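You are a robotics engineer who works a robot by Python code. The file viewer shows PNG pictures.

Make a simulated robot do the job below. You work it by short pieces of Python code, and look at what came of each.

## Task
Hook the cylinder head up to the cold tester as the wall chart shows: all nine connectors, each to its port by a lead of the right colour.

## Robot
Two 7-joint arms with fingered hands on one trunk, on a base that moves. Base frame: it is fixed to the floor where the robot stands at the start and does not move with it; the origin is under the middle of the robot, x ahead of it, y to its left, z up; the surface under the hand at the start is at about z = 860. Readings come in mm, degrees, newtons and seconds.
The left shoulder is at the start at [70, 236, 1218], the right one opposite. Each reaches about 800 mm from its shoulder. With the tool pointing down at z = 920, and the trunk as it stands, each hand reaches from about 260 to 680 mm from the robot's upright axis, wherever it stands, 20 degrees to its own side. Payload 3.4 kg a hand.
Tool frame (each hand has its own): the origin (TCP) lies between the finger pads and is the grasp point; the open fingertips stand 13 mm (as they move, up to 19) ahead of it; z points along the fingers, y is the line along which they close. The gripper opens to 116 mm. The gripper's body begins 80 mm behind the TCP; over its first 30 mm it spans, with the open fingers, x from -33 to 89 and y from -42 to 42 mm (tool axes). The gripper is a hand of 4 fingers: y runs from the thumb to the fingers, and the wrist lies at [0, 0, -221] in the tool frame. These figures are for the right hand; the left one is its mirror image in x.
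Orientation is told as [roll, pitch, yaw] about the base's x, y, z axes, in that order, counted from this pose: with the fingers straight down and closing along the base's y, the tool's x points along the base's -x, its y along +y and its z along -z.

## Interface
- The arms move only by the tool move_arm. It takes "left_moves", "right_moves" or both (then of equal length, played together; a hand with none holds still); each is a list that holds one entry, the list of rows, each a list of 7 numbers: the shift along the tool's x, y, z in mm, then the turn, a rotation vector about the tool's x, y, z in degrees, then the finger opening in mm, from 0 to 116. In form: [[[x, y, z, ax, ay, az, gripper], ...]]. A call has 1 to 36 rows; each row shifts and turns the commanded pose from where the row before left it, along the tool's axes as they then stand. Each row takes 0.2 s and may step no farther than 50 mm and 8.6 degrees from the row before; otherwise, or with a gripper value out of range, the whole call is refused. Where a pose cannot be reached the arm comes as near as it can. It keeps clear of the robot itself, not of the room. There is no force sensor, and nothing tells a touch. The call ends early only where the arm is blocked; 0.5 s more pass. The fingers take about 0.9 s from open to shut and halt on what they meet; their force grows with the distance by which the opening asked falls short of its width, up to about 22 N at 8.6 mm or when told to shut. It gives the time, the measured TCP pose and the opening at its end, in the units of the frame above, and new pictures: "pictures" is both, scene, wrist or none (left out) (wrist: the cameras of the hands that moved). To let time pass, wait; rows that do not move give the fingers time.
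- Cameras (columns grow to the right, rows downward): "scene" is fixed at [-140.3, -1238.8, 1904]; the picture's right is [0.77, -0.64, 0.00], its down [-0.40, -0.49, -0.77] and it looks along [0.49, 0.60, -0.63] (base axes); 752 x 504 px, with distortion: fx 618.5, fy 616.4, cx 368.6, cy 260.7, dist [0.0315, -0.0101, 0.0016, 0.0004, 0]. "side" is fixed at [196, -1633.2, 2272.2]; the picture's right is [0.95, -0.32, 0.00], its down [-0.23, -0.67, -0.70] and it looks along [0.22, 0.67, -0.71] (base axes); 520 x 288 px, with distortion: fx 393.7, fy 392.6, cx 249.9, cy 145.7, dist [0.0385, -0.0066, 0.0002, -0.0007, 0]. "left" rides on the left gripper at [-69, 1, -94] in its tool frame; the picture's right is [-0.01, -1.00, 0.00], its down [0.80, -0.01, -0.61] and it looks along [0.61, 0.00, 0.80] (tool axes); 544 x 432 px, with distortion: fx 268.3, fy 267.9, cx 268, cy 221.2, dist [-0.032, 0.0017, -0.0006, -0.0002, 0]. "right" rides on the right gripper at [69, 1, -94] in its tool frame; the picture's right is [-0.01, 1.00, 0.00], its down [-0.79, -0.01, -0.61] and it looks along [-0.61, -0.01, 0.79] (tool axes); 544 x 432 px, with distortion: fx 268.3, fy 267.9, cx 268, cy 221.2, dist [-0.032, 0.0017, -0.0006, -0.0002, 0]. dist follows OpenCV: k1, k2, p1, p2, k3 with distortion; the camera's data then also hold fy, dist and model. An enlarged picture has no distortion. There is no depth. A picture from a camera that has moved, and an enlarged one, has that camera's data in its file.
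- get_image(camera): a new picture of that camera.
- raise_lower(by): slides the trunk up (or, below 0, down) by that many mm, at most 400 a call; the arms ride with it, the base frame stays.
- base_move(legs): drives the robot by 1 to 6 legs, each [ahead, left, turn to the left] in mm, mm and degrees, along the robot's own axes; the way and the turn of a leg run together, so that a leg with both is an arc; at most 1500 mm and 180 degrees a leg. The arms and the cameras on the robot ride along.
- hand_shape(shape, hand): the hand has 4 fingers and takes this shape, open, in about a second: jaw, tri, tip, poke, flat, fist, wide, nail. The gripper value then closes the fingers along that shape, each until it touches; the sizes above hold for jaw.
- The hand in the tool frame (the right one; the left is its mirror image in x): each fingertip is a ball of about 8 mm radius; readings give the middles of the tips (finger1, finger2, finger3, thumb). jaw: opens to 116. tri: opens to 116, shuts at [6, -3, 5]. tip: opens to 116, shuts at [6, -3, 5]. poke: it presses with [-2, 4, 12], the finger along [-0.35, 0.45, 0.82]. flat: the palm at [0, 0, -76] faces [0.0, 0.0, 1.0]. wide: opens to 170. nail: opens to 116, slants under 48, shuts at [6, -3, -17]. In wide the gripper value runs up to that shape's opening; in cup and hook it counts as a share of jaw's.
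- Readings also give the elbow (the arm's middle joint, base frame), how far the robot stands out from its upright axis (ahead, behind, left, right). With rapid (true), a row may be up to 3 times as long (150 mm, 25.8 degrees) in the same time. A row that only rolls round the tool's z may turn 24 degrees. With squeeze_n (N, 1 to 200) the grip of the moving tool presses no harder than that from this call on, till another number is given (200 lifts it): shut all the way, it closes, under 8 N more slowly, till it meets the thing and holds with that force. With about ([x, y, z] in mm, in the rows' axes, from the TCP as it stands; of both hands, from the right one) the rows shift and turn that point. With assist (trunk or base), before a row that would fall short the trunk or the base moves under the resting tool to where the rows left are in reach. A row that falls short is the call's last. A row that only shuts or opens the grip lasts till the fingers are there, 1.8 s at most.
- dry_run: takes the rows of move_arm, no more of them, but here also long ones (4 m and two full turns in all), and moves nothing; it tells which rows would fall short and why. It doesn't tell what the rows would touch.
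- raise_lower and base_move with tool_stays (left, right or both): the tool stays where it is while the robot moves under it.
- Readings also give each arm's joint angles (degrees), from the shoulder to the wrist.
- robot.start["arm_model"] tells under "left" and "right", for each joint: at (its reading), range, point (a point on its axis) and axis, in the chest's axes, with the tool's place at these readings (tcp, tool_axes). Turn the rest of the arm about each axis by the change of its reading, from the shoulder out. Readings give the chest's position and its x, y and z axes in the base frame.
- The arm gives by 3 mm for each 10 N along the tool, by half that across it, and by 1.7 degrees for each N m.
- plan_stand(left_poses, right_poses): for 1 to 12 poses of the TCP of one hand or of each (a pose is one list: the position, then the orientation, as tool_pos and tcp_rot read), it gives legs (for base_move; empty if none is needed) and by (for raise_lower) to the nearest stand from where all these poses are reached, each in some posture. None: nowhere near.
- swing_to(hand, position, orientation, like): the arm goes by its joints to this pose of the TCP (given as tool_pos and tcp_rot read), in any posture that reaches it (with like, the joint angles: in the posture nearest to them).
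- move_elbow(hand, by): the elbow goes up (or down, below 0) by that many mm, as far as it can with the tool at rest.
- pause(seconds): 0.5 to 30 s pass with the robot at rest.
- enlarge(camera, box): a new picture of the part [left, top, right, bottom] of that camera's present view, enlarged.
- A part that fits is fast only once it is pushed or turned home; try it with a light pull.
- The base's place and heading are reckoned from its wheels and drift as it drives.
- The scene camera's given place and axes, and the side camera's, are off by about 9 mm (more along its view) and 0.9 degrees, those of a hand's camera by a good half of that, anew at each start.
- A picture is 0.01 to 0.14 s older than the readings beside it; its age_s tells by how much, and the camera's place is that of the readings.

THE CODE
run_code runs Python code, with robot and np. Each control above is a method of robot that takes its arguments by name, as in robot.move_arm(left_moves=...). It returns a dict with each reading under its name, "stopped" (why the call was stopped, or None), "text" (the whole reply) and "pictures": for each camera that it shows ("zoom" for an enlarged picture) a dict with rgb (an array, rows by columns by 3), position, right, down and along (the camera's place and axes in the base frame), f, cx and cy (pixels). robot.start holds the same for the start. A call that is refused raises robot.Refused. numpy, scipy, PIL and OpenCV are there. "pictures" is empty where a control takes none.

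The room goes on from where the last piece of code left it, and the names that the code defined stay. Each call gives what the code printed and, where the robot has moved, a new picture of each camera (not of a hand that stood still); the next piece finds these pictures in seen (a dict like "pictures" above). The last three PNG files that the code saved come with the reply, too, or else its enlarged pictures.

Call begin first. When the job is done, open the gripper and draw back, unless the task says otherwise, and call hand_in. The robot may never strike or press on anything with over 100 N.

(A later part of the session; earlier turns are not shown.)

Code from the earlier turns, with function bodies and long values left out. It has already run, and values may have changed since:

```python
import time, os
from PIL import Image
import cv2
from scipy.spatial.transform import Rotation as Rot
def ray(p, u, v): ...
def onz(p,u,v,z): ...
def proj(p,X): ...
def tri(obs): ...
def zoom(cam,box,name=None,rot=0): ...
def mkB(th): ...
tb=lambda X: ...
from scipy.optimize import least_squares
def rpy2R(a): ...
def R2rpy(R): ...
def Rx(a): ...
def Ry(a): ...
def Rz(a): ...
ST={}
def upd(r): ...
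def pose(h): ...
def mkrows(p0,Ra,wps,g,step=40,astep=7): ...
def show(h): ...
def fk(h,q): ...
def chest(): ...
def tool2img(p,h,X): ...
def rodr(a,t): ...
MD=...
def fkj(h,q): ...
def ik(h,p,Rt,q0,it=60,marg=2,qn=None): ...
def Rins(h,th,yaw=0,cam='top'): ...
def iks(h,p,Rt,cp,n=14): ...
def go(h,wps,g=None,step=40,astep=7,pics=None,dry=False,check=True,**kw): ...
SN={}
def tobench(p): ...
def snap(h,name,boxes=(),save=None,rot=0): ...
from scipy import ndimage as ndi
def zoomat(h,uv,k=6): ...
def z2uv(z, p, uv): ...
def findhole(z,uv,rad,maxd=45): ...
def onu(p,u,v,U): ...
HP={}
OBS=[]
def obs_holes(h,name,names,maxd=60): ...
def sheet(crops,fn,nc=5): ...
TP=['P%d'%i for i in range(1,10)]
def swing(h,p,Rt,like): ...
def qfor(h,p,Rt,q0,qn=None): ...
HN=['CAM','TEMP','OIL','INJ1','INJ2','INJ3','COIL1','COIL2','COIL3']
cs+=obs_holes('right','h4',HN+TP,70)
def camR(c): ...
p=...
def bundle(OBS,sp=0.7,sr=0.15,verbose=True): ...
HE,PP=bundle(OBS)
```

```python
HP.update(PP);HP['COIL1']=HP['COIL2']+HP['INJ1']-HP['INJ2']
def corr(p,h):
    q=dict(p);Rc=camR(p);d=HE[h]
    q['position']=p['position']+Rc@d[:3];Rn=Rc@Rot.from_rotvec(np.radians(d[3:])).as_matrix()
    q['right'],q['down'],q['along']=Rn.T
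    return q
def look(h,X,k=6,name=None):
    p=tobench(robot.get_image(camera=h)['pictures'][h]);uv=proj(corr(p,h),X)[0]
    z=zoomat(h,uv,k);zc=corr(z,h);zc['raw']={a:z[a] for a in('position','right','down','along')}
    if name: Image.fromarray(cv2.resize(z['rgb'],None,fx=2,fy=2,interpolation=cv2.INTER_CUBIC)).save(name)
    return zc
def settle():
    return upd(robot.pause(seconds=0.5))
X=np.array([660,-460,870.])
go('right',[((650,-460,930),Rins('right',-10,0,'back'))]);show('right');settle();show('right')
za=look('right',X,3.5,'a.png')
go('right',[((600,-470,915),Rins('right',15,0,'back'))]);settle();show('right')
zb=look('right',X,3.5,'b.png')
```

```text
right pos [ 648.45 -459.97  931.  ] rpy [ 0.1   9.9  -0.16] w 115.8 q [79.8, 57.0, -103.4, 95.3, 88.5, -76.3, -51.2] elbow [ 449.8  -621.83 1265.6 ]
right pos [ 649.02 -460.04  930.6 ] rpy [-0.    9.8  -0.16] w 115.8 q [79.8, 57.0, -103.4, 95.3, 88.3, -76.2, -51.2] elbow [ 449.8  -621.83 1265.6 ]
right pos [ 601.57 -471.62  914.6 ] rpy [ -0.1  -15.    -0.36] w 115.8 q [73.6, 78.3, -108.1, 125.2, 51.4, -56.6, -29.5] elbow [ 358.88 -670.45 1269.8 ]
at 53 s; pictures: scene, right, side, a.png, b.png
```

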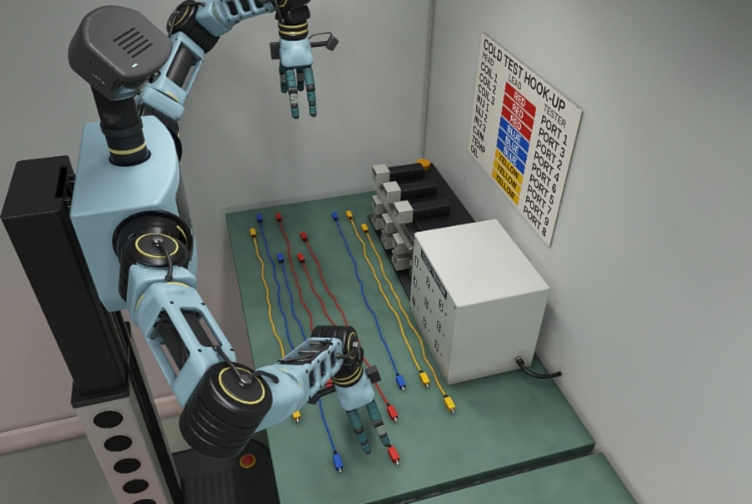

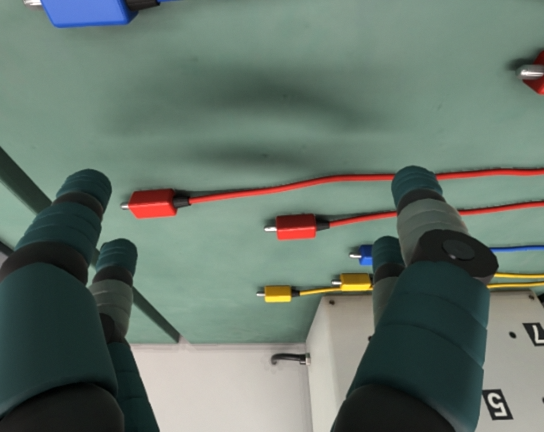

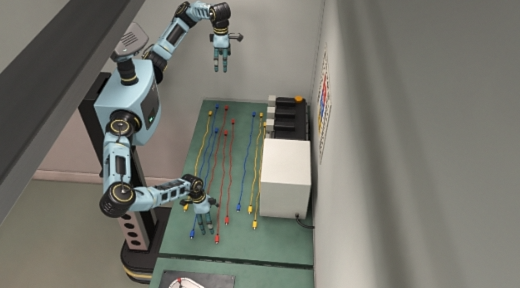

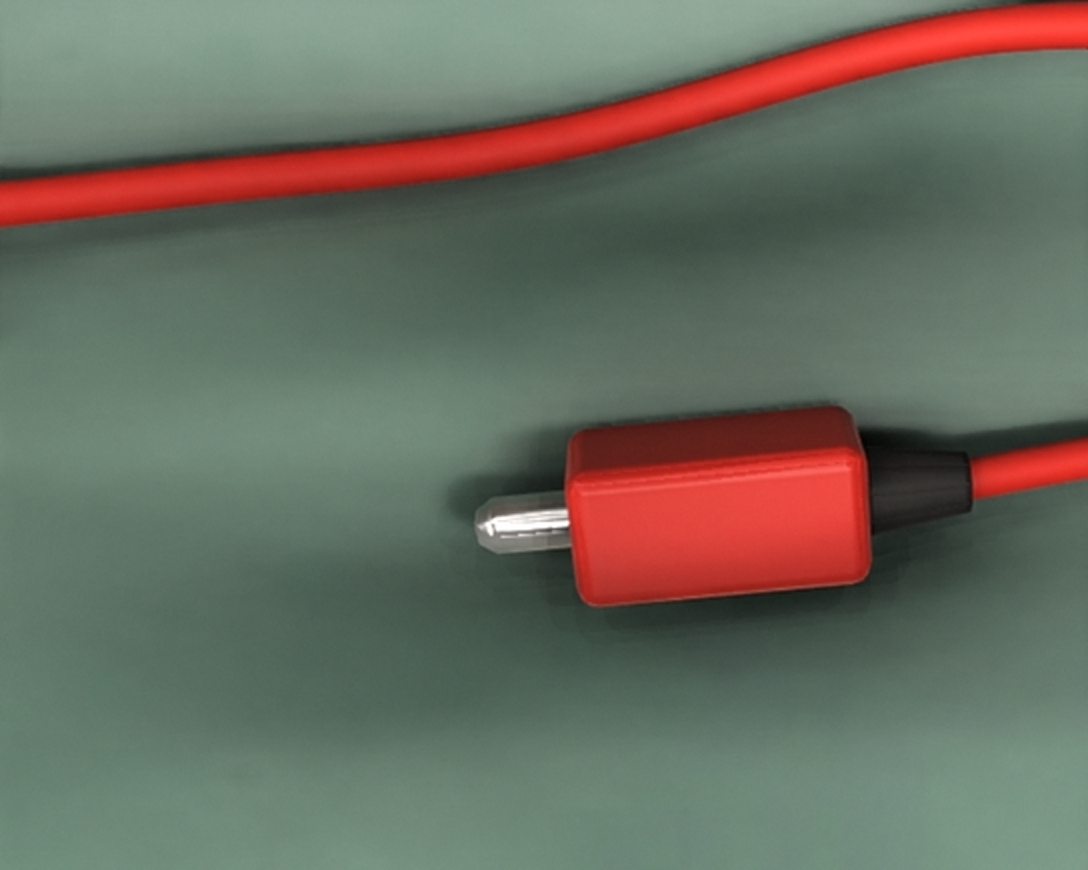

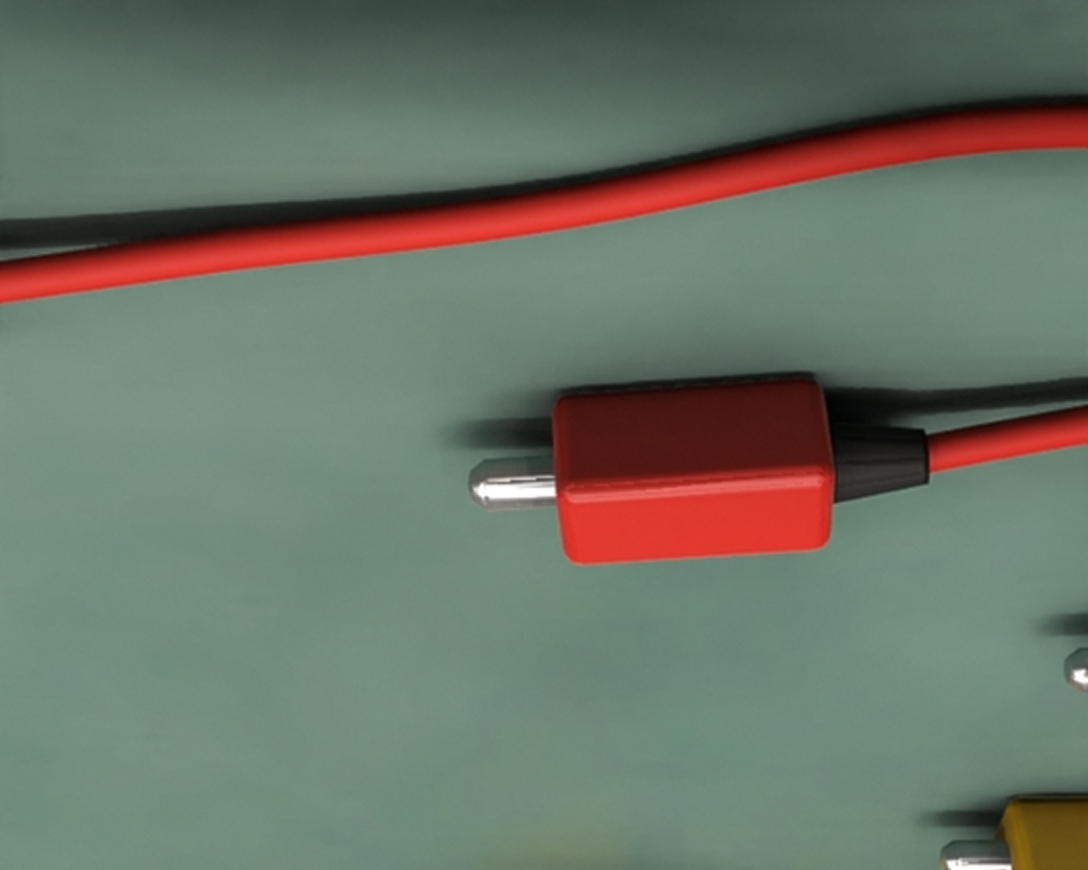

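```python
h2=lambda a:(a[0]/2-0.25,a[1]/2-0.25)
pts={'tip':((474,528),(468,486)),'bootend':((971,482),(928,457)),'pinroot':((567,521),(556,481))}
T={}
for n,(a,b) in pts.items():
    T[n],e=tri([(za,*h2(a)),(zb,*h2(b))]);print(n,T[n],e)
def cmask(rgb,col):
    hsv=cv2.cvtColor(rgb,cv2.COLOR_RGB2HSV).astype(int);H,S_,V=hsv[...,0],hsv[...,1],hsv[...,2]
    if col=='R': m=((H<10)|(H>168))&(S_>95)&(V>38)
    if col=='Y': m=(H>14)&(H<36)&(S_>120)&(V>45)
    if col=='B': m=(H>103)&(H<126)&(S_>95)&(V>42)
    return m
def hullres(z,c,Rp,dims,r,P):
    # signed distance (mm, + outside) of image points P to the outline of a rounded box
    s=np.array([[i,j,k] for i in(-1,1) for j in(-1,1) for k in(-1,1)])*(np.array(dims)/2-r)
    Xc=(s@Rp.T+c-z['position'])@camR(z)
    uv=Xc[:,:2]/Xc[:,2:]*z['f']+[z['cx'],z['cy']];dz=Xc[:,2].mean()
    a=np.linspace(0,2*np.pi,72,endpoint=False);N=np.stack([np.cos(a),np.sin(a)],1)
    hl=cv2.convexHull(uv.astype(np.float32),returnPoints=False)[:,0];e=np.roll(uv[hl],-1,0)-uv[hl];e/=np.linalg.norm(e,axis=1)[:,None]+1e-9
    N=np.vstack([N,np.stack([e[:,1],-e[:,0]],1),np.stack([-e[:,1],e[:,0]],1)])
    nc=Xc/np.linalg.norm(Xc,axis=1)[:,None]
    rr=r*z['f']/Xc[:,2:]*np.sqrt(1+((Xc[:,:2]/Xc[:,2:])@N.T)**2)
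    sup=(uv@N.T+rr).max(0)
    return (P@N.T-sup).max(1)*dz/z['f']
def bodycont(z,col,X):
    m=cmask(z['rgb'],col).astype(np.uint8);d=(X-z['position'])@z['along'];k=int(z['f']/d*2)|1
    m=cv2.morphologyEx(m,cv2.MORPH_CLOSE,np.ones((3,3),np.uint8));m=ndi.binary_fill_holes(m).astype(np.uint8)
    lab,n=ndi.label(m);uv=proj(z,X)[0];i=lab[int(uv[1]),int(uv[0])]
    cs,_=cv2.findContours((lab==i).astype(np.uint8),cv2.RETR_EXTERNAL,cv2.CHAIN_APPROX_NONE)
    return max(cs,key=len)[:,0].astype(float)
c0=(T['tip']*0.5+T['bootend']*0.5)
Pa=bodycont(za,'R',c0);Pb=bodycont(zb,'R',c0)
def f(x):
    Rp=Rz(x[3]);return np.r_[hullres(za,x[:3],Rp,x[4:7],x[7],Pa)+0.5*150/za['f'],hullres(zb,x[:3],Rp,x[4:7],x[7],Pb)+0.5*160/zb['f']]
s=least_squares(f,np.r_[c0,-90,26,15,15,1.5],loss='soft_l1',f_scale=0.2);print(s.x,np.std(s.fun))
ax=Rz(s.x[3])[:,0]
for n in T: print(n,Rz(s.x[3]).T@(T[n]-s.x[:3]))
print('mm/px',np.linalg.norm(c0-za['position'])/za['f']/2)
```

```text
tip [ 670.32 -468.04  868.12] [0.48326414777725374, 0.48326414777751725]
bootend [ 665.87 -419.8   868.4 ] [0.16045772141352496, 0.1604577214133519]
pinroot [ 669.66 -458.78  868.12] [0.29122641565782165, 0.2912264156579315]
[ 667.98 -444.33  868.66  -84.86   28.68   14.6    13.89    2.49] 0.2466986637007779
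tip [23.82  0.21 -0.54]
bootend [-24.63   0.1   -0.26]
pinroot [14.54  0.38 -0.54]
mm/px 0.09691079644094103
at 53 s; pictures: none, as the robot has not moved
```

```python
def simpath(h,wps,q0=None,start=None,verbose=True):
    c,Rc=chest();q=np.array(ST[h+'_joint angles'] if q0 is None else q0,float)
    p,Ra=pose(h) if start is None else start
    worst=0;ev=[];
    for p1,R1 in wps:
        p1=np.array(p1,float);rv=Rot.from_matrix(Ra.T@R1).as_rotvec()
        n=int(max(1,np.ceil(np.linalg.norm(p1-p)/30),np.ceil(np.degrees(np.linalg.norm(rv))/6)))
        for i in range(1,n+1):
            q,e,P=ik(h,Rc.T@(p+(p1-p)*i/n-c),Rc.T@Ra@Rot.from_rotvec(rv*i/n).as_matrix(),q,it=25)
            worst=max(worst,e);ev.append(c+Rc@P[3])
        p,Ra=p1,R1
        if verbose: print('  ',np.round(p1),np.round(q),'err',round(worst,1),'elbow',np.round(ev[-1]))
    return q,worst,np.array(ev)
go('right',[((620,-480,1080),Rins('right',10,0,'back'))])
show('left')
wp=[((680,20,1200),Rins('left',40)),((690,20,1050),Rins('left',70))]
q,w,ev=simpath('left',wp);print(ev[:,1].max())
go('left',wp[:1]);show('left')
```

```text
left pos [ 598.59   58.54 1338.8 ] rpy [0.2  0.1  0.24] w 115.9 q [138.8, 53.1, -101.4, 102.2, -54.8, 110.7, -37.2] elbow [ 407.37  266.78 1438.5 ]
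   [ 680.   20. 1200.] [ 128.   62. -114.  136. -109.   74.  -13.] err 0.0 elbow [ 407.  295. 1385.]
   [ 690.   20. 1050.] [ 116.   40. -134.  141. -148.   84.   30.] err 81.0 elbow [ 491.  224. 1382.]
298.82837414453263
left pos [ 680.49   20.6  1199.4 ] rpy [ -0.3  -39.9    0.14] w 115.9 q [127.1, 63.2, -112.5, 136.8, -109.5, 73.8, -13.5] elbow [ 406.85  294.29 1384.1 ]
at 57 s; pictures: scene, right, left, side
```

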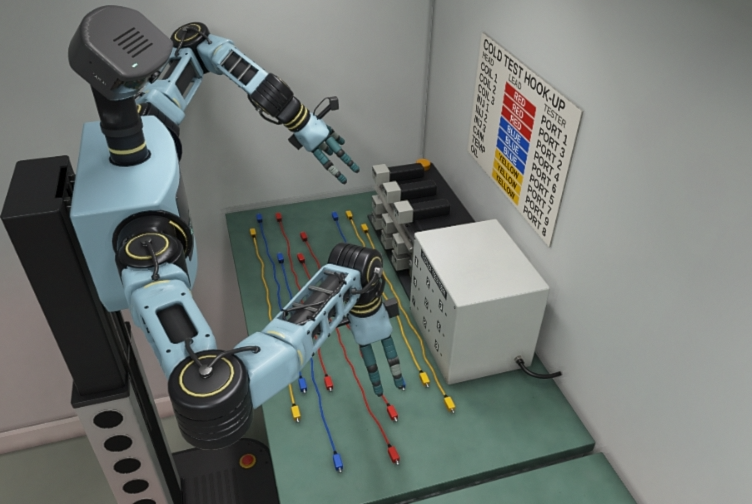

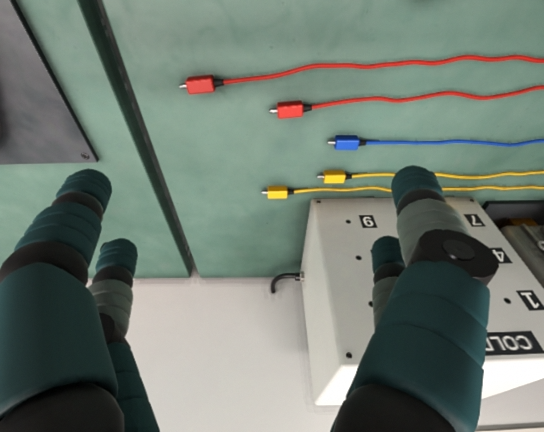

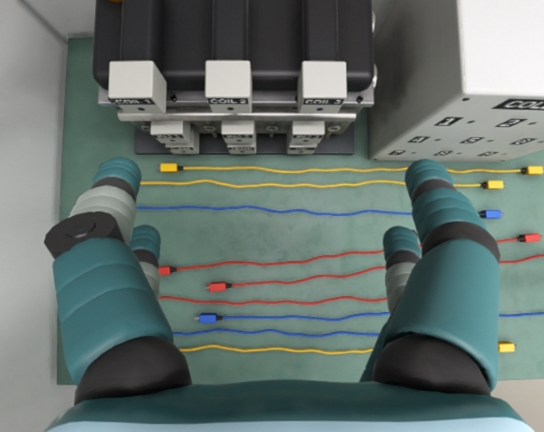

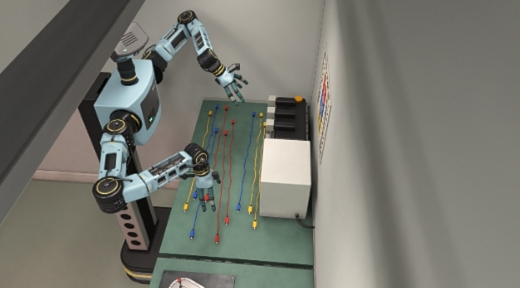

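```python
pl=tobench(seen['left']);pr=corr(tobench(seen['right']),'right')
print('left edge',onz(pl,57,383,861),onz(pl,67,38,861),'plate',onz(pl,135,154,861),onz(pl,354,154,861))
for n,uv in dict(Y1L=(169,167),R1L=(164,271),R2L=(218,287),B2L=(208,318),Y1R=(533,171),Y2R=(494,185),B1R=(490,214),R1R=(530,238),Y3R=(506,348)).items(): print(n,onz(pl,*uv,870))
for n,uv in dict(R2R=(200,85),R1R=(290,109),B1R=(346,143),Y2R=(334,177),Y1R=(277,192)).items(): print(n,onz(pr,*uv,870))
def margin(h,q): return np.minimum(q-MD[h]['rg'][:,0],MD[h]['rg'][:,1]-q).min()
def best(h,p,Rt,cp,n=25,k=2):
    o=[(margin(h,q),q,P[3]) for q,P in iks(h,p,Rt,cp,n) if P[3][1]<290 and P[3][2]>980]
    o.sort(key=lambda a:-a[0])
    for m,q,e in o[:k]: print('    m',round(m),np.round(q),np.round(e))
for cz in (1220,1400):
  cp=np.array([213,-173,cz])
  for h,p,yaw in [('right',(478,-390,885),-90),('right',(560,-330,885),-90),('right',(610,-515,885),-90),('right',(712,-370,885),-90),
                ('left',(478,-390,885),-90),('left',(560,-330,885),-90),('left',(610,-515,885),-90),('left',(712,-370,885),-90),
                ('left',(478,240,885),90),('left',(520,105,885),90),('left',(600,105,885),90),('left',(712,235,885),90)]:
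    print(cz,h,p);best(h,p,Rins(h,70,yaw),cp)
```

```text
left edge [413.6  373.52 861.  ] [1017.36  379.28  861.  ] plate [805.49 247.19 861.  ] [ 808.33 -130.55  861.  ]
Y1L [780.8  184.41 870.  ]
R1L [606.95 189.11 870.  ]
R2L [581.35  99.41 870.  ]
B2L [530.37 115.38 870.  ]
Y1R [ 781.3  -446.17  870.  ]
Y2R [ 755.51 -372.71  870.  ]
B1R [ 705.16 -363.74  870.  ]
R1R [ 663.98 -435.88  870.  ]
Y3R [ 476.49 -388.78  870.  ]
R2R [ 638.9  -540.74  870.  ]
R1R [ 665.23 -445.35  870.  ]
B1R [ 707.99 -373.88  870.  ]
Y2R [ 760.38 -379.48  870.  ]
Y1R [ 786.94 -457.08  870.  ]
1220 right (478, -390, 885)
    m 5 [  87.   -3. -139.  105.  -83.  110.  111.] [ 551. -376. 1184.]
    m 4 [  86.   -2. -138.  105.   96. -111.  -69.] [ 551. -380. 1181.]
1220 right (560, -330, 885)
    m 3 [  91.  -18. -144.   81.  -75.  107.   91.] [ 537. -309. 1201.]
1220 right (610, -515, 885)
    m 5 [  89.   22. -139.   95. -110.  110.   82.] [ 541. -491. 1194.]
    m 3 [  87.   24. -136.   95. -113.  112.   80.] [ 537. -500. 1185.]
1220 right (712, -370, 885)
    m 5 [  77.  -12. -138.   41.   77. -110. -123.] [ 532. -331. 1140.]
    m 4 [  76.  -12. -136.   41. -104.  111.   57.] [ 532. -333. 1138.]
1220 left (478, -390, 885)
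    m 40 [ 30.  17. -83. 102.  54. -21.  66.] [418. 116. 987.]
    m 39 [ 29.  16. -82. 102.  55. -22.  65.] [414. 115. 985.]
1220 left (560, -330, 885)
    m 47 [ 35.  24. -76.  97.  92. -25.  33.] [ 436.  152. 1010.]
    m 31 [  70.   21. -116.   97.   52.    9.  101.] [ 525.  138. 1117.]
1220 left (610, -515, 885)
    m 3 [ 52. -20. -92.  41. 138. -22.   2.] [ 476.  -55. 1069.]
    m 3 [ 47. -20. -80.  41. 118. -26.   9.] [ 464.  -56. 1055.]
1220 left (712, -370, 885)
    m 18 [ 43.  -5. -53.  47. 102. -49.   5.] [ 477.   19. 1033.]
    m 14 [  77.   -7. -133.   47.   38.   38.  143.] [ 539.   13. 1141.]
1220 left (478, 240, 885)
    m 4 [-29. -19.   2. 123.  95.  79.  -6.] [179. -24. 980.]
    m 4 [-29. -19.   2. 123.  95.  79.  -6.] [179. -25. 981.]
1220 left (520, 105, 885)
    m 4 [  91.    7. -143.  107.  -91.  108.  102.] [ 554.   81. 1201.]
    m 3 [  88.   10. -140.  107.   85. -112.  -78.] [ 552.   96. 1189.]
1220 left (600, 105, 885)
    m 6 [  90.    8. -141.   91.  -98.  109.   86.] [ 554.   86. 1196.]
    m 5 [  89.    8. -140.   91.  -98.  110.   86.] [ 554.   87. 1195.]
1220 left (712, 235, 885)
    m 13 [  84.   24. -134.   71. -122.  102.   59.] [ 535.  157. 1172.]
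    m 10 [  81.   26. -129.   71.   54. -105. -123.] [ 531.  165. 1164.]
1400 right (478, -390, 885)
    m 6 [  48.   -5. -136.   58. -114.  109.   93.] [ 468. -365. 1204.]
    m 5 [ -8. -18. -19.  58. 100. 103.  41.] [ 271. -313. 1142.]
1400 right (560, -330, 885)
1400 right (610, -515, 885)
    m 18 [  17.    0.  -28.   43.  -52.  -97. -142.] [ 384. -394. 1146.]
    m 18 [  50.    8. -127.   43. -131.   97.   69.] [ 480. -421. 1212.]
1400 right (712, -370, 885)
1400 left (478, -390, 885)
    m 24 [ 29.   1. -99.  54.  -4.  20. 123.] [ 409.   40. 1158.]
    m 24 [  29.    1. -100.   54.   -1.   20.  122.] [ 411.   40. 1159.]
1400 left (560, -330, 885)
    m 28 [ 30.   5. -84.  47. -30.  34. 142.] [ 419.   58. 1162.]
    m 27 [  40.    4. -108.   47.    8.   32.  125.] [ 451.   55. 1184.]
1400 left (610, -515, 885)
1400 left (712, -370, 885)
1400 left (478, 240, 885)
    m 20 [ -18.   -3.   -3.   79.  -75.  -84. -152.] [ 226.   50. 1131.]
    m 18 [-14.  13. -22.  79. 125.  97.  34.] [ 241.  117. 1133.]
1400 left (520, 105, 885)
    m 11 [ -4. -12. -15.  61. 104.  98.  35.] [ 290.   -1. 1133.]
    m 11 [  -1.   -6.  -26.   60.  -64. -104. -142.] [ 300.   25. 1128.]
1400 left (600, 105, 885)
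    m 14 [  49.   -4. -133.   34.   58. -100. -110.] [ 471.   24. 1206.]
    m 14 [  19.   -9.  -28.   34.  -56. -100. -138.] [ 393.    8. 1156.]
1400 left (712, 235, 885)
at 57 s; pictures: none, as the robot has not moved
```

```python
PL={'L':[(755,240),(705,240),(665,175),(581,99),(570,310),(530,115),(510,312),(478,240)],'R':[(760,-379),(708,-374),(665,-445),(639,-541),(560,-345),(530,-530),(510,-335),(478,-395)]}
def gpose(h,c,yaw,th=70,back=9):
    Rt=Rins(h,th,yaw);ball=np.array([-19 if h=='right' else 19,0,5.])
    return np.array(c,float)-Rz(yaw)[:,0]*back-Rt@ball,Rt
def simp(h,cp,q,start,wps):
    p,Ra=start;worst=0;emax=-999;emin=9999
    for p1,R1 in wps:
        rv=Rot.from_matrix(Ra.T@R1).as_rotvec()
        n=int(max(1,np.ceil(np.linalg.norm(p1-p)/60),np.ceil(np.degrees(np.linalg.norm(rv))/12)))
        for i in range(1,n+1):
            q,e,P=ik(h,p+(p1-p)*i/n-cp,Ra@Rot.from_rotvec(rv*i/n).as_matrix(),q,it=15,marg=1)
            worst=max(worst,e);emax=max(emax,P[3][1]+cp[1]);emin=min(emin,P[3][2]+cp[2])
        p,Ra=p1,R1
    return q,worst,emax,emin
t0=time.time()
h='left'
for cp in [np.array(x,float) for x in [(213,-173,1220),(213,-280,1220),(213,-280,1300),(260,-330,1220),(213,-330,1150)]]:
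    home=gpose(h,(740,-50,980),0)
    print(cp)
    for q0 in ([84,50,-141,106,-24,-59,-135],[50,40,-90,110,140,50,20],[10,20,-40,110,-30,-40,130]):
        q,e,P=ik(h,home[0]-cp,home[1],q0)
        out=[]
        for s in 'LR':
            for u,v in PL[s]:
                g=gpose(h,(u,v,871),90 if s=='L' else -90)
                qq,w,emax,emin=simp(h,cp,q,home,[(g[0]+[0,0,60],g[1]),g]);out.append(int(w))
        for n in ['P9','P3','CAM','COIL1','COIL3']:
            g=gpose(h,HP[n]-[14,0,0],0);qq,w,emax,emin=simp(h,cp,q,home,[g]);out.append(int(w))
        print('  ',np.round(q),out[:8],out[8:16],out[16:])
print(time.time()-t0)
```

```text
[ 213. -173. 1220.]
   [  96.   38. -126.  128.    2.  -83. -152.] [0, 0, 0, 0, 33, 0, 56, 84] [54, 14, 0, 97, 0, 0, 0, 0] [34, 33, 0, 17, 0]
   [ 33.  42. -64. 128. 162.  77. -16.] [0, 0, 0, 0, 0, 0, 0, 0] [11, 9, 9, 25, 2, 7, 0, 0] [36, 35, 1, 108, 0]
   [  2.  18. -33. 128. -27. -64. 132.] [27, 25, 27, 30, 0, 31, 0, 29] [10, 0, 0, 29, 0, 0, 0, 0] [29, 12, 0, 0, 0]
[ 213. -280. 1220.]
   [ 106.   61. -140.  133.  -10.  -67. -154.] [0, 0, 0, 67, 0, 72, 0, 28] [75, 0, 0, 0, 0, 0, 0, 0] [0, 0, 0, 17, 0]
   [ 15.  62. -46. 132. 160.  59.  -9.] [0, 0, 0, 0, 0, 0, 0, 0] [6, 5, 6, 8, 0, 6, 0, 0] [0, 5, 5, 19, 43]
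   [ -6.  39. -17. 133. -10. -55. 137.] [76, 0, 0, 30, 0, 31, 0, 0] [0, 0, 0, 0, 0, 0, 0, 0] [0, 0, 0, 0, 0]
[ 213. -280. 1300.]
   [  91.   53. -140.  122.  -21.  -70. -143.] [2, 0, 0, 0, 0, 18, 0, 0] [11, 0, 0, 0, 0, 0, 0, 0] [0, 0, 0, 0, 0]
   [ 48.  64. -91. 122. 154.  61.  14.] [2, 0, 0, 0, 0, 0, 0, 0] [11, 0, 0, 0, 0, 0, 0, 0] [0, 0, 0, 0, 15]
   [-11.  35. -20. 122. -23. -42. 145.] [112, 38, 36, 39, 5, 43, 0, 21] [11, 0, 0, 0, 0, 0, 0, 0] [0, 0, 0, 0, 0]
[ 260. -330. 1220.]
   [ 108.   85. -145.  141.  -20.  -57. -164.] [0, 0, 0, 63, 1, 42, 18, 27] [0, 0, 0, 0, 9, 18, 15, 25] [0, 0, 0, 0, 42]
   [ 52.  87. -89. 141. 160.  56.  11.] [0, 0, 0, 11, 72, 19, 79, 75] [0, 0, 0, 0, 9, 18, 15, 25] [0, 7, 0, 0, 149]
   [-28.  52.  -1. 141.  -9. -47. 147.] [0, 0, 0, 11, 1, 19, 18, 27] [0, 0, 0, 0, 9, 18, 15, 25] [0, 0, 0, 0, 0]
[ 213. -330. 1150.]
   [ 118.   73. -143.  137.   -9.  -62. -157.] [0, 0, 0, 64, 28, 60, 40, 51] [26, 28, 27, 1, 34, 17, 37, 46] [0, 0, 31, 46, 79]
   [ 102.   86. -132.  136.  152.   50.   21.] [49, 48, 46, 83, 103, 87, 88, 53] [33, 33, 34, 36, 32, 39, 36, 53] [143, 54, 4, 2, 73]
   [ -6.  51.  -3. 139.  10. -58. 136.] [0, 0, 0, 4, 0, 29, 31, 44] [0, 0, 0, 0, 5, 14, 27, 40] [0, 0, 0, 0, 0]
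5.314748764038086
at 57 s; pictures: none, as the robot has not moved
```

```python
for o in OBS: o['ses']=0
r=upd(robot.base_move(legs=[[10,-105,0]]))
print(ST['robot x, y, heading'],chest());show('left');show('right')
SES=1
cp=chest()[0]
home=gpose('left',(740,-50,980),0)
for q0 in ([91,53,-140,122,-21,-70,-143],[48,64,-91,122,154,61,14],[10,40,-40,122,150,50,-20]):
    q,e,P=ik('left',home[0]-cp,home[1],q0);print('home',np.round(q))
    for u,v,yaw in [(705,240,90),(581,99,90),(478,240,90),(708,-374,-90),(639,-541,-90),(478,-395,-90)]:
        g=gpose('left',(u,v,871),yaw);qq,w,emax,emin=simp('left',cp,q,home,[(g[0]+[0,0,60],g[1]),g]);print('   ',u,v,np.round(qq),int(w),int(emax),int(emin))
    for n in ['P9','P3','P7','CAM','COIL1','COIL3']:
        g=gpose('left',HP[n]-[14,0,0],0);qq,w,emax,emin=simp('left',cp,q,home,[g]);print('   ',n,np.round(qq),int(w),int(emax),int(emin))
```

```text
[92.5, -344.7, -23.4] (array([ 224.37, -282.14, 1300.3 ]), array([[ 1., -0.,  0.],
       [ 0.,  1., -0.],
       [-0.,  0.,  1.]]))
left pos [ 691.    -87.52 1199.3 ] rpy [ -0.2  -40.     0.04] w 115.9 q [127.1, 63.3, -112.5, 136.9, -109.7, 73.8, -13.4] elbow [ 414.27  189.73 1382.3 ]
right pos [ 629.63 -585.35 1082.  ] rpy [  0.3  -10.     0.14] w 115.8 q [89.4, 82.7, -89.3, 128.3, 82.8, -82.9, -44.1] elbow [ 356.57 -779.95 1301.  ]
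home [  91.   54. -141.  124.  -22.  -71. -143.]
    705 240 [  63.   35. -115.   57.   34.  -93. -129.] 0 164 1181
    581 99 [  -2.   13.  -25.   91.  -55. -111. -164.] 45 157 1029
    478 240 [ -24.   45.  -20.  108.  -29. -107. -148.] 0 200 1106
    708 -374 [  73.    4. -142.   51. -133.  -48.  -53.] 0 162 1196
    639 -541 [  67.  -18. -142.   43. -121.  -34.  -56.] 0 152 1178
    478 -395 [  70.   18. -139.  103.  -88.  -29. -123.] 0 169 1187
    P9 [  65.   -8. -120.   68.    0.  -77. -151.] 0 126 1176
    P3 [  81.   -2. -112.   88.   11.  -86. -158.] 0 133 1248
    P7 [  74.   18. -127.   95.   -8.  -78. -143.] 0 120 1209
    CAM [  86.   67. -143.   91.  -55.  -42. -112.] 0 202 1267
    COIL1 [ 117.   94. -142.  113.  -16.  -21. -169.] 0 230 1278
    COIL3 [ 107.   62. -139.  126.   -9.  -59. -154.] 0 188 1304
home [ 47.  66. -91. 124. 152.  62.  15.]
    705 240 [ 30.  30. -46.  57. 160.  96.  26.] 0 189 1097
    581 99 [ -4.   8. -20.  91. 119. 107.  13.] 0 184 1026
    478 240 [-25.  45. -20. 108. 151. 107.  32.] 0 200 1105
    708 -374 [ 41.  13. -67.  51. 128. -49. -13.] 0 191 1100
    639 -541 [ 45.  -8. -88.  43. 146. -29. -17.] 0 185 1112
    478 -395 [ 31.  35. -92. 103. 121.  -9.  -2.] 0 197 1093
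    P9 [ 45.  -2. -92.  68. 154.  73.  10.] 0 161 1107
    P3 [ 52.   2. -83.  88. 162.  84.  -5.] 0 166 1128
    P7 [ 46.  28. -92.  95. 153.  70.  12.] 0 155 1120
    CAM [ 43.  74. -89.  91. 121.  31.  55.] 0 213 1219
    COIL1 [ 57.  92. -84. 113. 159.  22.  19.] 0 230 1235
    COIL3 [  74.   70. -107.  126.  161.   56.   16.] 15 204 1223
home [ -3.  52. -35. 124. 152.  49. -13.]
    705 240 [ 22.  19. -19.  57. 135.  89.  15.] 0 148 1057
    581 99 [ -5.   5. -17.  91. 116. 104.  12.] 0 141 1025
    478 240 [-29.  33. -10. 108. 139. 100.  23.] 0 157 1082
    708 -374 [ 52.  15. -92.  51. 159. -43. -24.] 0 170 1121
    639 -541 [ 49.  -8. -96.  43. 159. -28. -22.] 0 155 1100
    478 -395 [  38.   35. -101.  103.  158.   -6.  -35.] 0 179 1107
    P9 [ 21.  -9. -58.  68. 125.  58.  -9.] 0 119 1038
    P3 [ 26.  -7. -58.  88. 138.  72. -27.] 0 124 1046
    P7 [ 12.  17. -50.  95. 135.  52. -16.] 0 113 1041
    CAM [ -9.  56. -16.  91. 136.  10.  11.] 0 188 1137
    COIL1 [  2.  95. -32. 113. 154.  23.  28.] 0 230 1157
    COIL3 [  70.   70. -101.  126.  163.   56.   14.] 13 204 1130
at 59 s; pictures: scene, right, left, side
```

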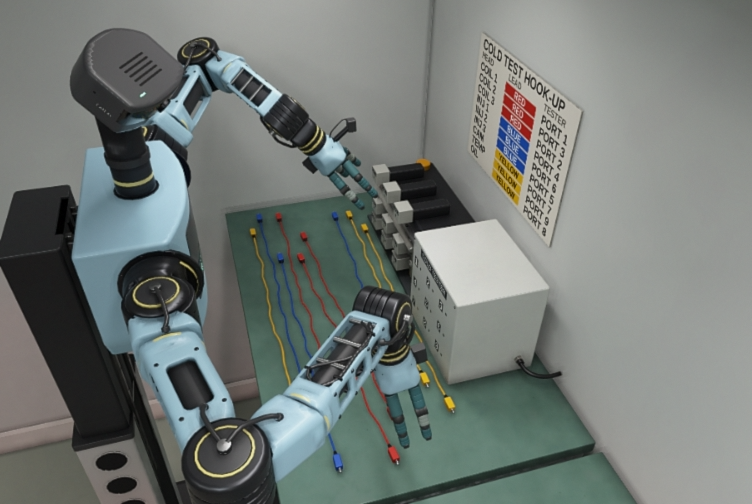

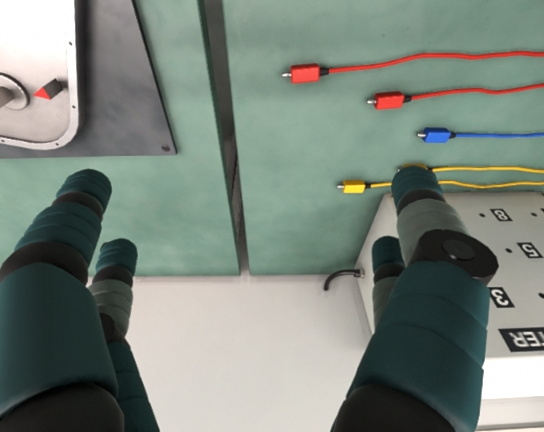

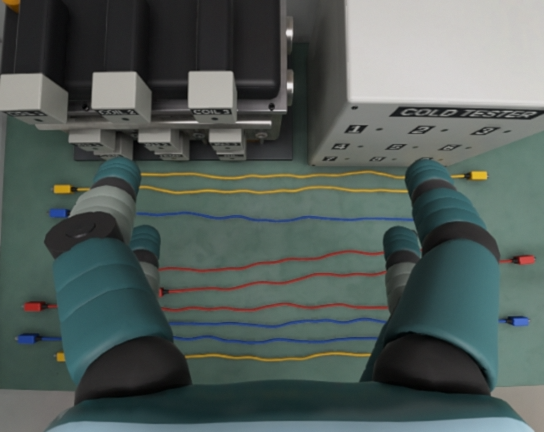

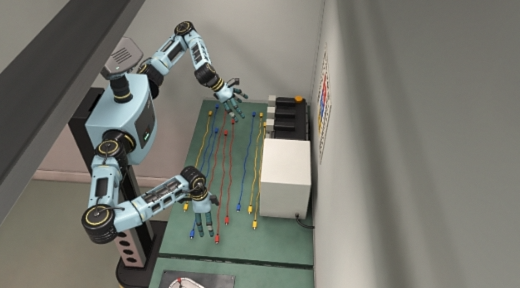

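```python
def fkb(h,q):
    c,Rc=chest();p,Rr,P,J=fkj(h,np.array(q,float));return c+Rc@p,Rc@Rr,c+P@Rc.T
qs=[np.array(ST['left_joint angles']),[100,62,-95,112,-110,20,-13],[100,62,-95,112,140,20,15],[60,62,-95,118,150,50,15]]
for a,b in zip(qs[:-1],qs[1:]):
    for t in np.linspace(0,1,5):
        p,Rr,P=fkb('left',np.array(a)*(1-t)+np.array(b)*t);print(np.round(p),np.round(Rr[:,2],2),'wrist',np.round(P[5]),'elbow',np.round(P[3]))
    print()
```

```text
[ 688.  -87. 1200.] [ 0.64 -0.   -0.77] wrist [ 546.  -86. 1369.] elbow [ 414.  189. 1380.]
[ 723. -124. 1208.] [ 0.66 -0.22 -0.72] wrist [ 576.  -76. 1367.] elbow [ 423.  188. 1368.]
[ 757. -151. 1225.] [ 0.68 -0.4  -0.61] wrist [ 606.  -63. 1361.] elbow [ 431.  187. 1354.]
[ 790. -166. 1249.] [ 0.7  -0.54 -0.46] wrist [ 634.  -47. 1351.] elbow [ 438.  186. 1340.]
[ 821. -167. 1275.] [ 0.73 -0.63 -0.28] wrist [ 660.  -28. 1337.] elbow [ 442.  185. 1325.]

[ 821. -167. 1275.] [ 0.73 -0.63 -0.28] wrist [ 660.  -28. 1337.] elbow [ 442.  185. 1325.]
[ 761. -217. 1283.] [ 0.46 -0.86 -0.24] wrist [ 660.  -28. 1337.] elbow [ 442.  185. 1325.]
[ 737. -235. 1356.] [ 0.35 -0.93  0.08] wrist [ 660.  -28. 1337.] elbow [ 442.  185. 1325.]
[ 775. -200. 1415.] [ 0.52 -0.78  0.35] wrist [ 660.  -28. 1337.] elbow [ 442.  185. 1325.]
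[ 834. -151. 1398.] [ 0.78 -0.56  0.27] wrist [ 660.  -28. 1337.] elbow [ 442.  185. 1325.]

[ 834. -151. 1398.] [ 0.78 -0.56  0.27] wrist [ 660.  -28. 1337.] elbow [ 442.  185. 1325.]
[ 846. -138. 1316.] [ 0.86 -0.47  0.2 ] wrist [ 655.  -34. 1273.] elbow [ 444.  185. 1298.]
[ 843. -123. 1230.] [ 0.92 -0.38  0.09] wrist [ 639.  -39. 1211.] elbow [ 442.  185. 1271.]
[ 825. -106. 1143.] [ 0.96 -0.28 -0.05] wrist [ 613.  -44. 1154.] elbow [ 434.  185. 1246.]
[ 791.  -88. 1059.] [ 0.96 -0.17 -0.2 ] wrist [ 578.  -50. 1104.] elbow [ 423.  185. 1222.]
at 59 s; pictures: none, as the robot has not moved
```

```python
for q in qs[1:3]:
    p,Rr,P=fkb('left',q);swing('left',p,Rr,q)
wp=[((720,-100,1200),Rins('left',70,-20)),((690,-60,1080),Rins('left',70,-15))]
simpath('left',wp)
```

```text
left pos [ 820.3  -166.88 1275.5 ] rpy [-68.8  -38.2   35.74] w 115.9 q [101.6, 62.1, -96.4, 112.6, -110.6, 20.2, -11.9] elbow [ 439.3   187.96 1327.9 ]
left pos [ 834.82 -147.49 1397.4 ] rpy [ 120.8   -57.6  -152.06] w 115.9 q [96.4, 62.8, -91.8, 112.7, 139.6, 19.7, 13.6] elbow [ 439.68  192.82 1324.9 ]
   [ 720. -100. 1200.] [ 120.   77. -140.  138.  162.   36.   17.] err 40.7 elbow [ 370.  223. 1327.]
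   [ 690.  -60. 1080.] [ 106.   80. -145.  140.  153.   47.   17.] err 40.7 elbow [ 357.  227. 1301.]
at 65 s; pictures: scene, left, side
```

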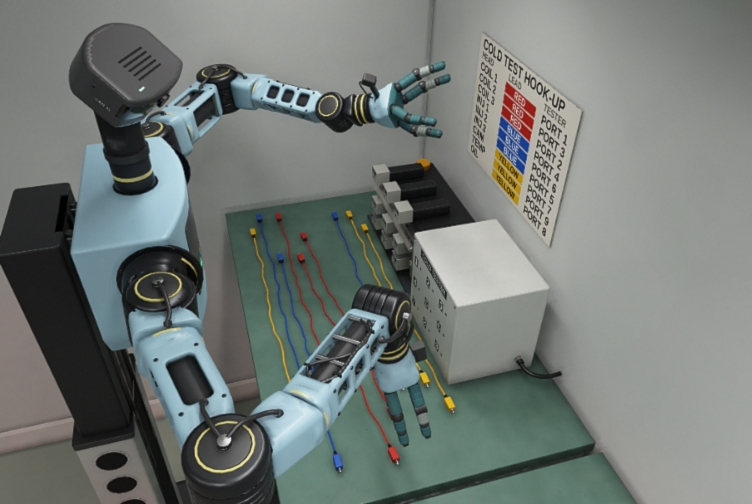

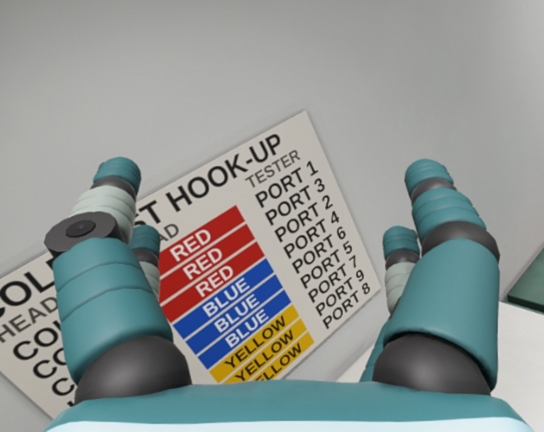

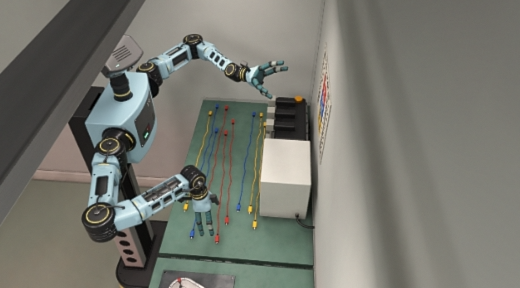

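```python
def jpath(h,qa,qb,n=6):
    for t in np.linspace(0,1,n):
        p,Rr,P=fkb(h,np.array(qa)*(1-t)+np.array(qb)*t);print('   ',np.round(p),np.round(Rr[:,2],2),'wrist',np.round(P[5]),'elbow',np.round(P[3]))
qa=qfor('left',(730,-130,1190),Rins('left',90,-25),[40,62,-75,122,150,45,0]);jpath('left',ST['left_joint angles'],qa)
simpath('left',[((680,-70,1060),Rins('left',78,-10))],q0=qa,start=(np.array([730,-130,1190.]),Rins('left',90,-25)))
```

```text
ik [ 42.  74. -67. 137. 145.  38.  12.] 0.0 elbow [ 366.  216. 1240.]
    [ 832. -145. 1399.] [ 0.78 -0.55  0.28] wrist [ 658.  -22. 1338.] elbow [ 441.  191. 1323.]
    [ 820. -144. 1350.] [ 0.81 -0.53  0.24] wrist [ 640.  -26. 1297.] elbow [ 432.  197. 1297.]
    [ 803. -142. 1304.] [ 0.84 -0.51  0.19] wrist [ 617.  -29. 1261.] elbow [ 419.  202. 1276.]
    [ 782. -138. 1262.] [ 0.87 -0.48  0.14] wrist [ 590.  -32. 1231.] elbow [ 403.  207. 1259.]
    [ 757. -134. 1224.] [ 0.89 -0.45  0.07] wrist [ 561.  -34. 1208.] elbow [ 385.  212. 1247.]
    [ 730. -130. 1190.] [ 0.91 -0.42 -0.  ] wrist [ 529.  -36. 1190.] elbow [ 366.  216. 1240.]
   [ 680.  -70. 1060.] [ 28.  76. -77. 137. 136.  56.  15.] err 0.0 elbow [ 342.  218. 1226.]
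at 65 s; pictures: none, as the robot has not moved
```

```python
_obs=obs_holes
def obs_holes(h,name,names,maxd=60):
    n0=len(OBS);c=_obs(h,name,names,maxd)
    for o in OBS[n0:]: o['ses']=SES
    return c
swing('left',(730,-130,1190),Rins('left',90,-25),qa)
go('left',[((680,-70,1060),Rins('left',78,-10))]);show('left')
p=snap('left','l1')
im=p['rgb'].copy()
for n in HN+TP:
    uv=proj(p,HP[n])[0];cv2.drawMarker(im,(int(uv[0]),int(uv[1])),(255,0,0),0,7,1)
Image.fromarray(cv2.resize(im,None,fx=2,fy=2,interpolation=cv2.INTER_CUBIC)).save('a.png')
```

```text
code30:7: UserWarning: Gimbal lock detected. Setting third angle to zero since it is not possible to uniquely determine all angles.
  swing('left',(730,-130,1190),Rins('left',90,-25),qa)
left pos [ 729.38 -130.07 1189.2 ] rpy [ 31.5  -89.9  -56.36] w 115.9 q [42.2, 75.0, -67.6, 137.7, 144.6, 37.5, 12.1] elbow [ 365.17  215.44 1241.5 ]
left pos [ 681.47  -70.3  1059.6 ] rpy [ -0.8  -78.    -9.36] w 115.9 q [27.8, 77.0, -75.4, 138.3, 136.6, 55.2, 15.3] elbow [ 338.24  218.78 1224.3 ]
at 69 s; pictures: scene, left, side, a.png
```

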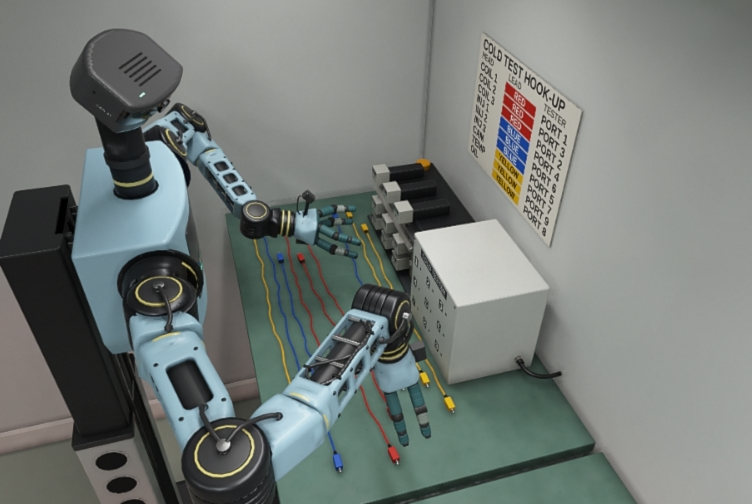

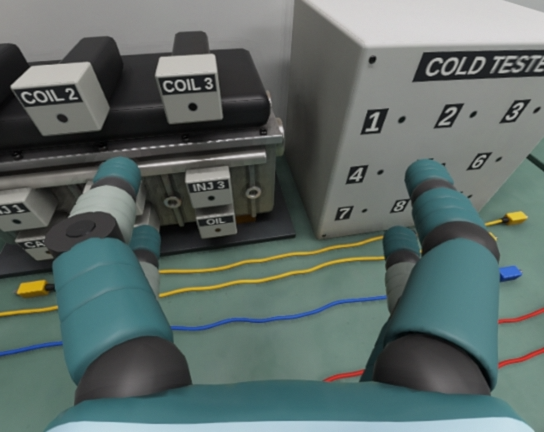

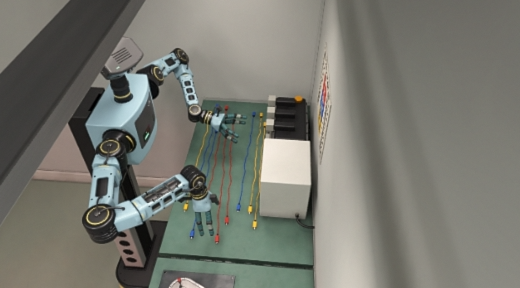

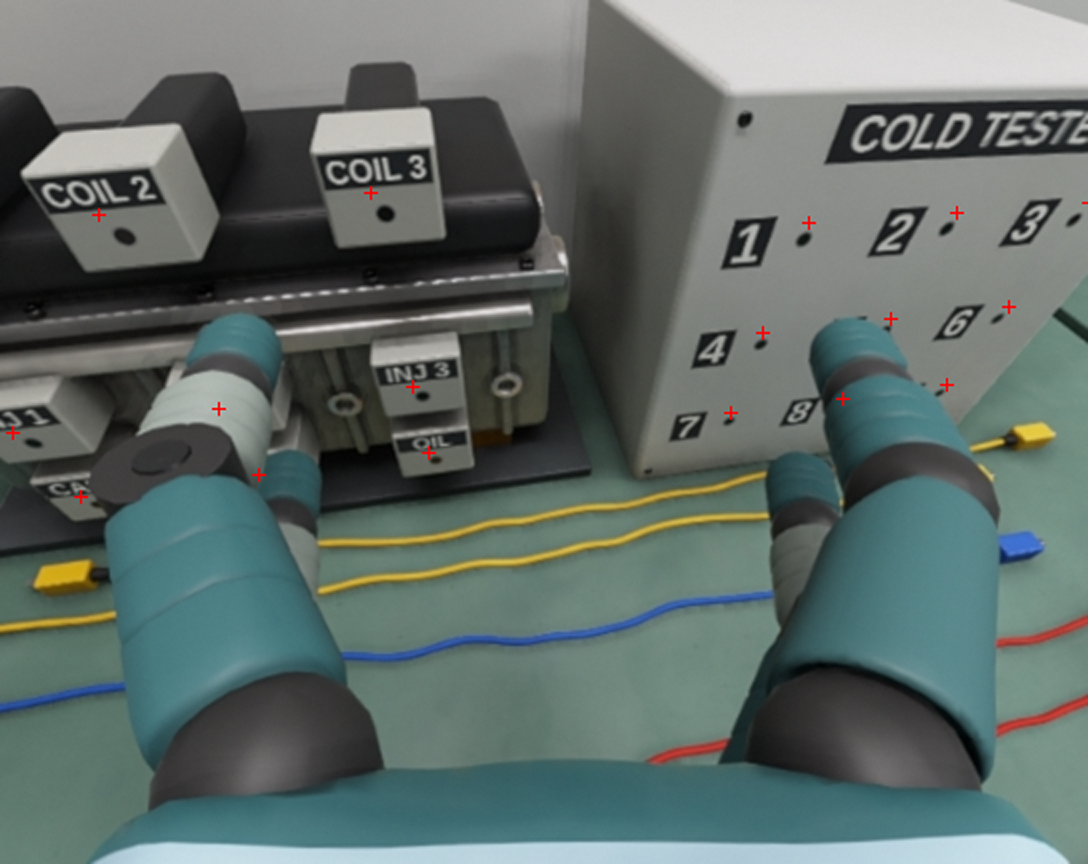

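```python
man={'COIL2':(125,237),'COIL3':(386,213),'INJ3':(423,396),'OIL':(435,458),'INJ1':(33,442),'P1':(804,239),'P2':(947,229),'P3':(1074,219),'P4':(761,343),'P6':(998,318),'P7':(729,419)}
p=SN['l1']
def f(x):
    HE['left']=x;q=corr(p,'left');return np.r_[np.concatenate([proj(q,HP[n])[0]-h2(uv) for n,uv in man.items()]),x[3:]*0.5]
s=least_squares(f,np.zeros(6));HE['left']=s.x;print(s.x,np.abs(s.fun).max())
def obs_holes(h,name,names,maxd=35):
    p=snap(h,name);pc=corr(p,h);crops=[];got=[]
    for n in names:
        X=HP[n];d=(X-pc['position'])@pc['along']
        if d<30: continue
        uv=proj(pc,X)[0]
        if not(10<uv[0]<534 and 10<uv[1]<422): continue
        z=zoomat(h,uv);c=proj(corr(z,h),X)[0]
        vd=(X-pc['position'])/np.linalg.norm(X-pc['position'])
        f=findhole(z,c,z['f']*3.3/d*np.sqrt(abs(vd[0])),maxd)
        im=z['rgb'].copy()
        if f is not None:
            OBS.append(dict(snap=name,hand=h,pt=n,ses=SES,xy=np.array([(f[0][0]-z['cx'])/z['f'],(f[0][1]-z['cy'])/z['f']]),cam={k:z[k] for k in('position','right','down','along')},rad=f[1]*d/z['f']))
            cv2.drawMarker(im,tuple(int(round(x)) for x in f[0]),(255,0,0),0,15,2);got.append(n)
        cv2.putText(im,n,(5,40),0,1.4,(0,255,0),2)
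        crops.append(cv2.resize(im,(170,135)))
    print(name,got)
    return crops
cs=obs_holes('left','l1',HN+TP)
for i,(p_,th,yaw) in enumerate([((710,60,1030),78,0),((720,110,960),75,15),((700,20,960),75,25),((700,-120,980),75,-40)]):
    go('left',[(p_,Rins('left',th,yaw))]);show('left');cs+=obs_holes('left','l%d'%(i+2),HN+TP,45)
sheet(cs,'a.png',10)
```

```text
[-3.86 -5.43 -9.18 -0.45  0.33  0.03] 0.6016585593130515
l1 ['OIL', 'INJ1', 'INJ3', 'COIL2', 'COIL3', 'P1', 'P2', 'P4', 'P6', 'P7', 'P9']
left pos [ 711.03   60.69 1030.2 ] rpy [  0.9  -78.    -0.96] w 115.9 q [25.5, 86.1, -72.9, 125.3, 130.8, 50.1, 34.8] elbow [ 319.66  227.   1263.4 ]
l2 ['CAM', 'TEMP', 'OIL', 'INJ1', 'INJ2', 'INJ3', 'COIL1', 'COIL2', 'COIL3', 'P7']
left pos [718.13 111.11 960.3 ] rpy [ -0.1  -74.9   15.04] w 115.9 q [23.0, 74.6, -73.3, 112.4, 137.9, 59.6, 33.3] elbow [ 340.27  212.68 1208.9 ]
l3 ['CAM', 'TEMP', 'OIL', 'INJ1', 'INJ2']
left pos [701.05  19.05 961.3 ] rpy [  0.1  -74.9   24.94] w 115.9 q [24.5, 56.5, -75.2, 116.4, 143.1, 84.3, 19.1] elbow [ 367.8   169.95 1144.  ]
l4 ['CAM', 'TEMP', 'OIL', 'INJ1', 'INJ2', 'INJ3']
left pos [ 699.54 -118.61  978.3 ] rpy [  0.8  -75.3  -40.56] w 115.9 q [32.4, 70.0, -78.3, 114.2, 92.8, 18.8, 53.6] elbow [ 360.57  205.77 1199.2 ]
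l5 ['INJ3', 'P4', 'P5', 'P6', 'P7', 'P8', 'P9']
at 75 s; pictures: scene, left, side, a.png
```

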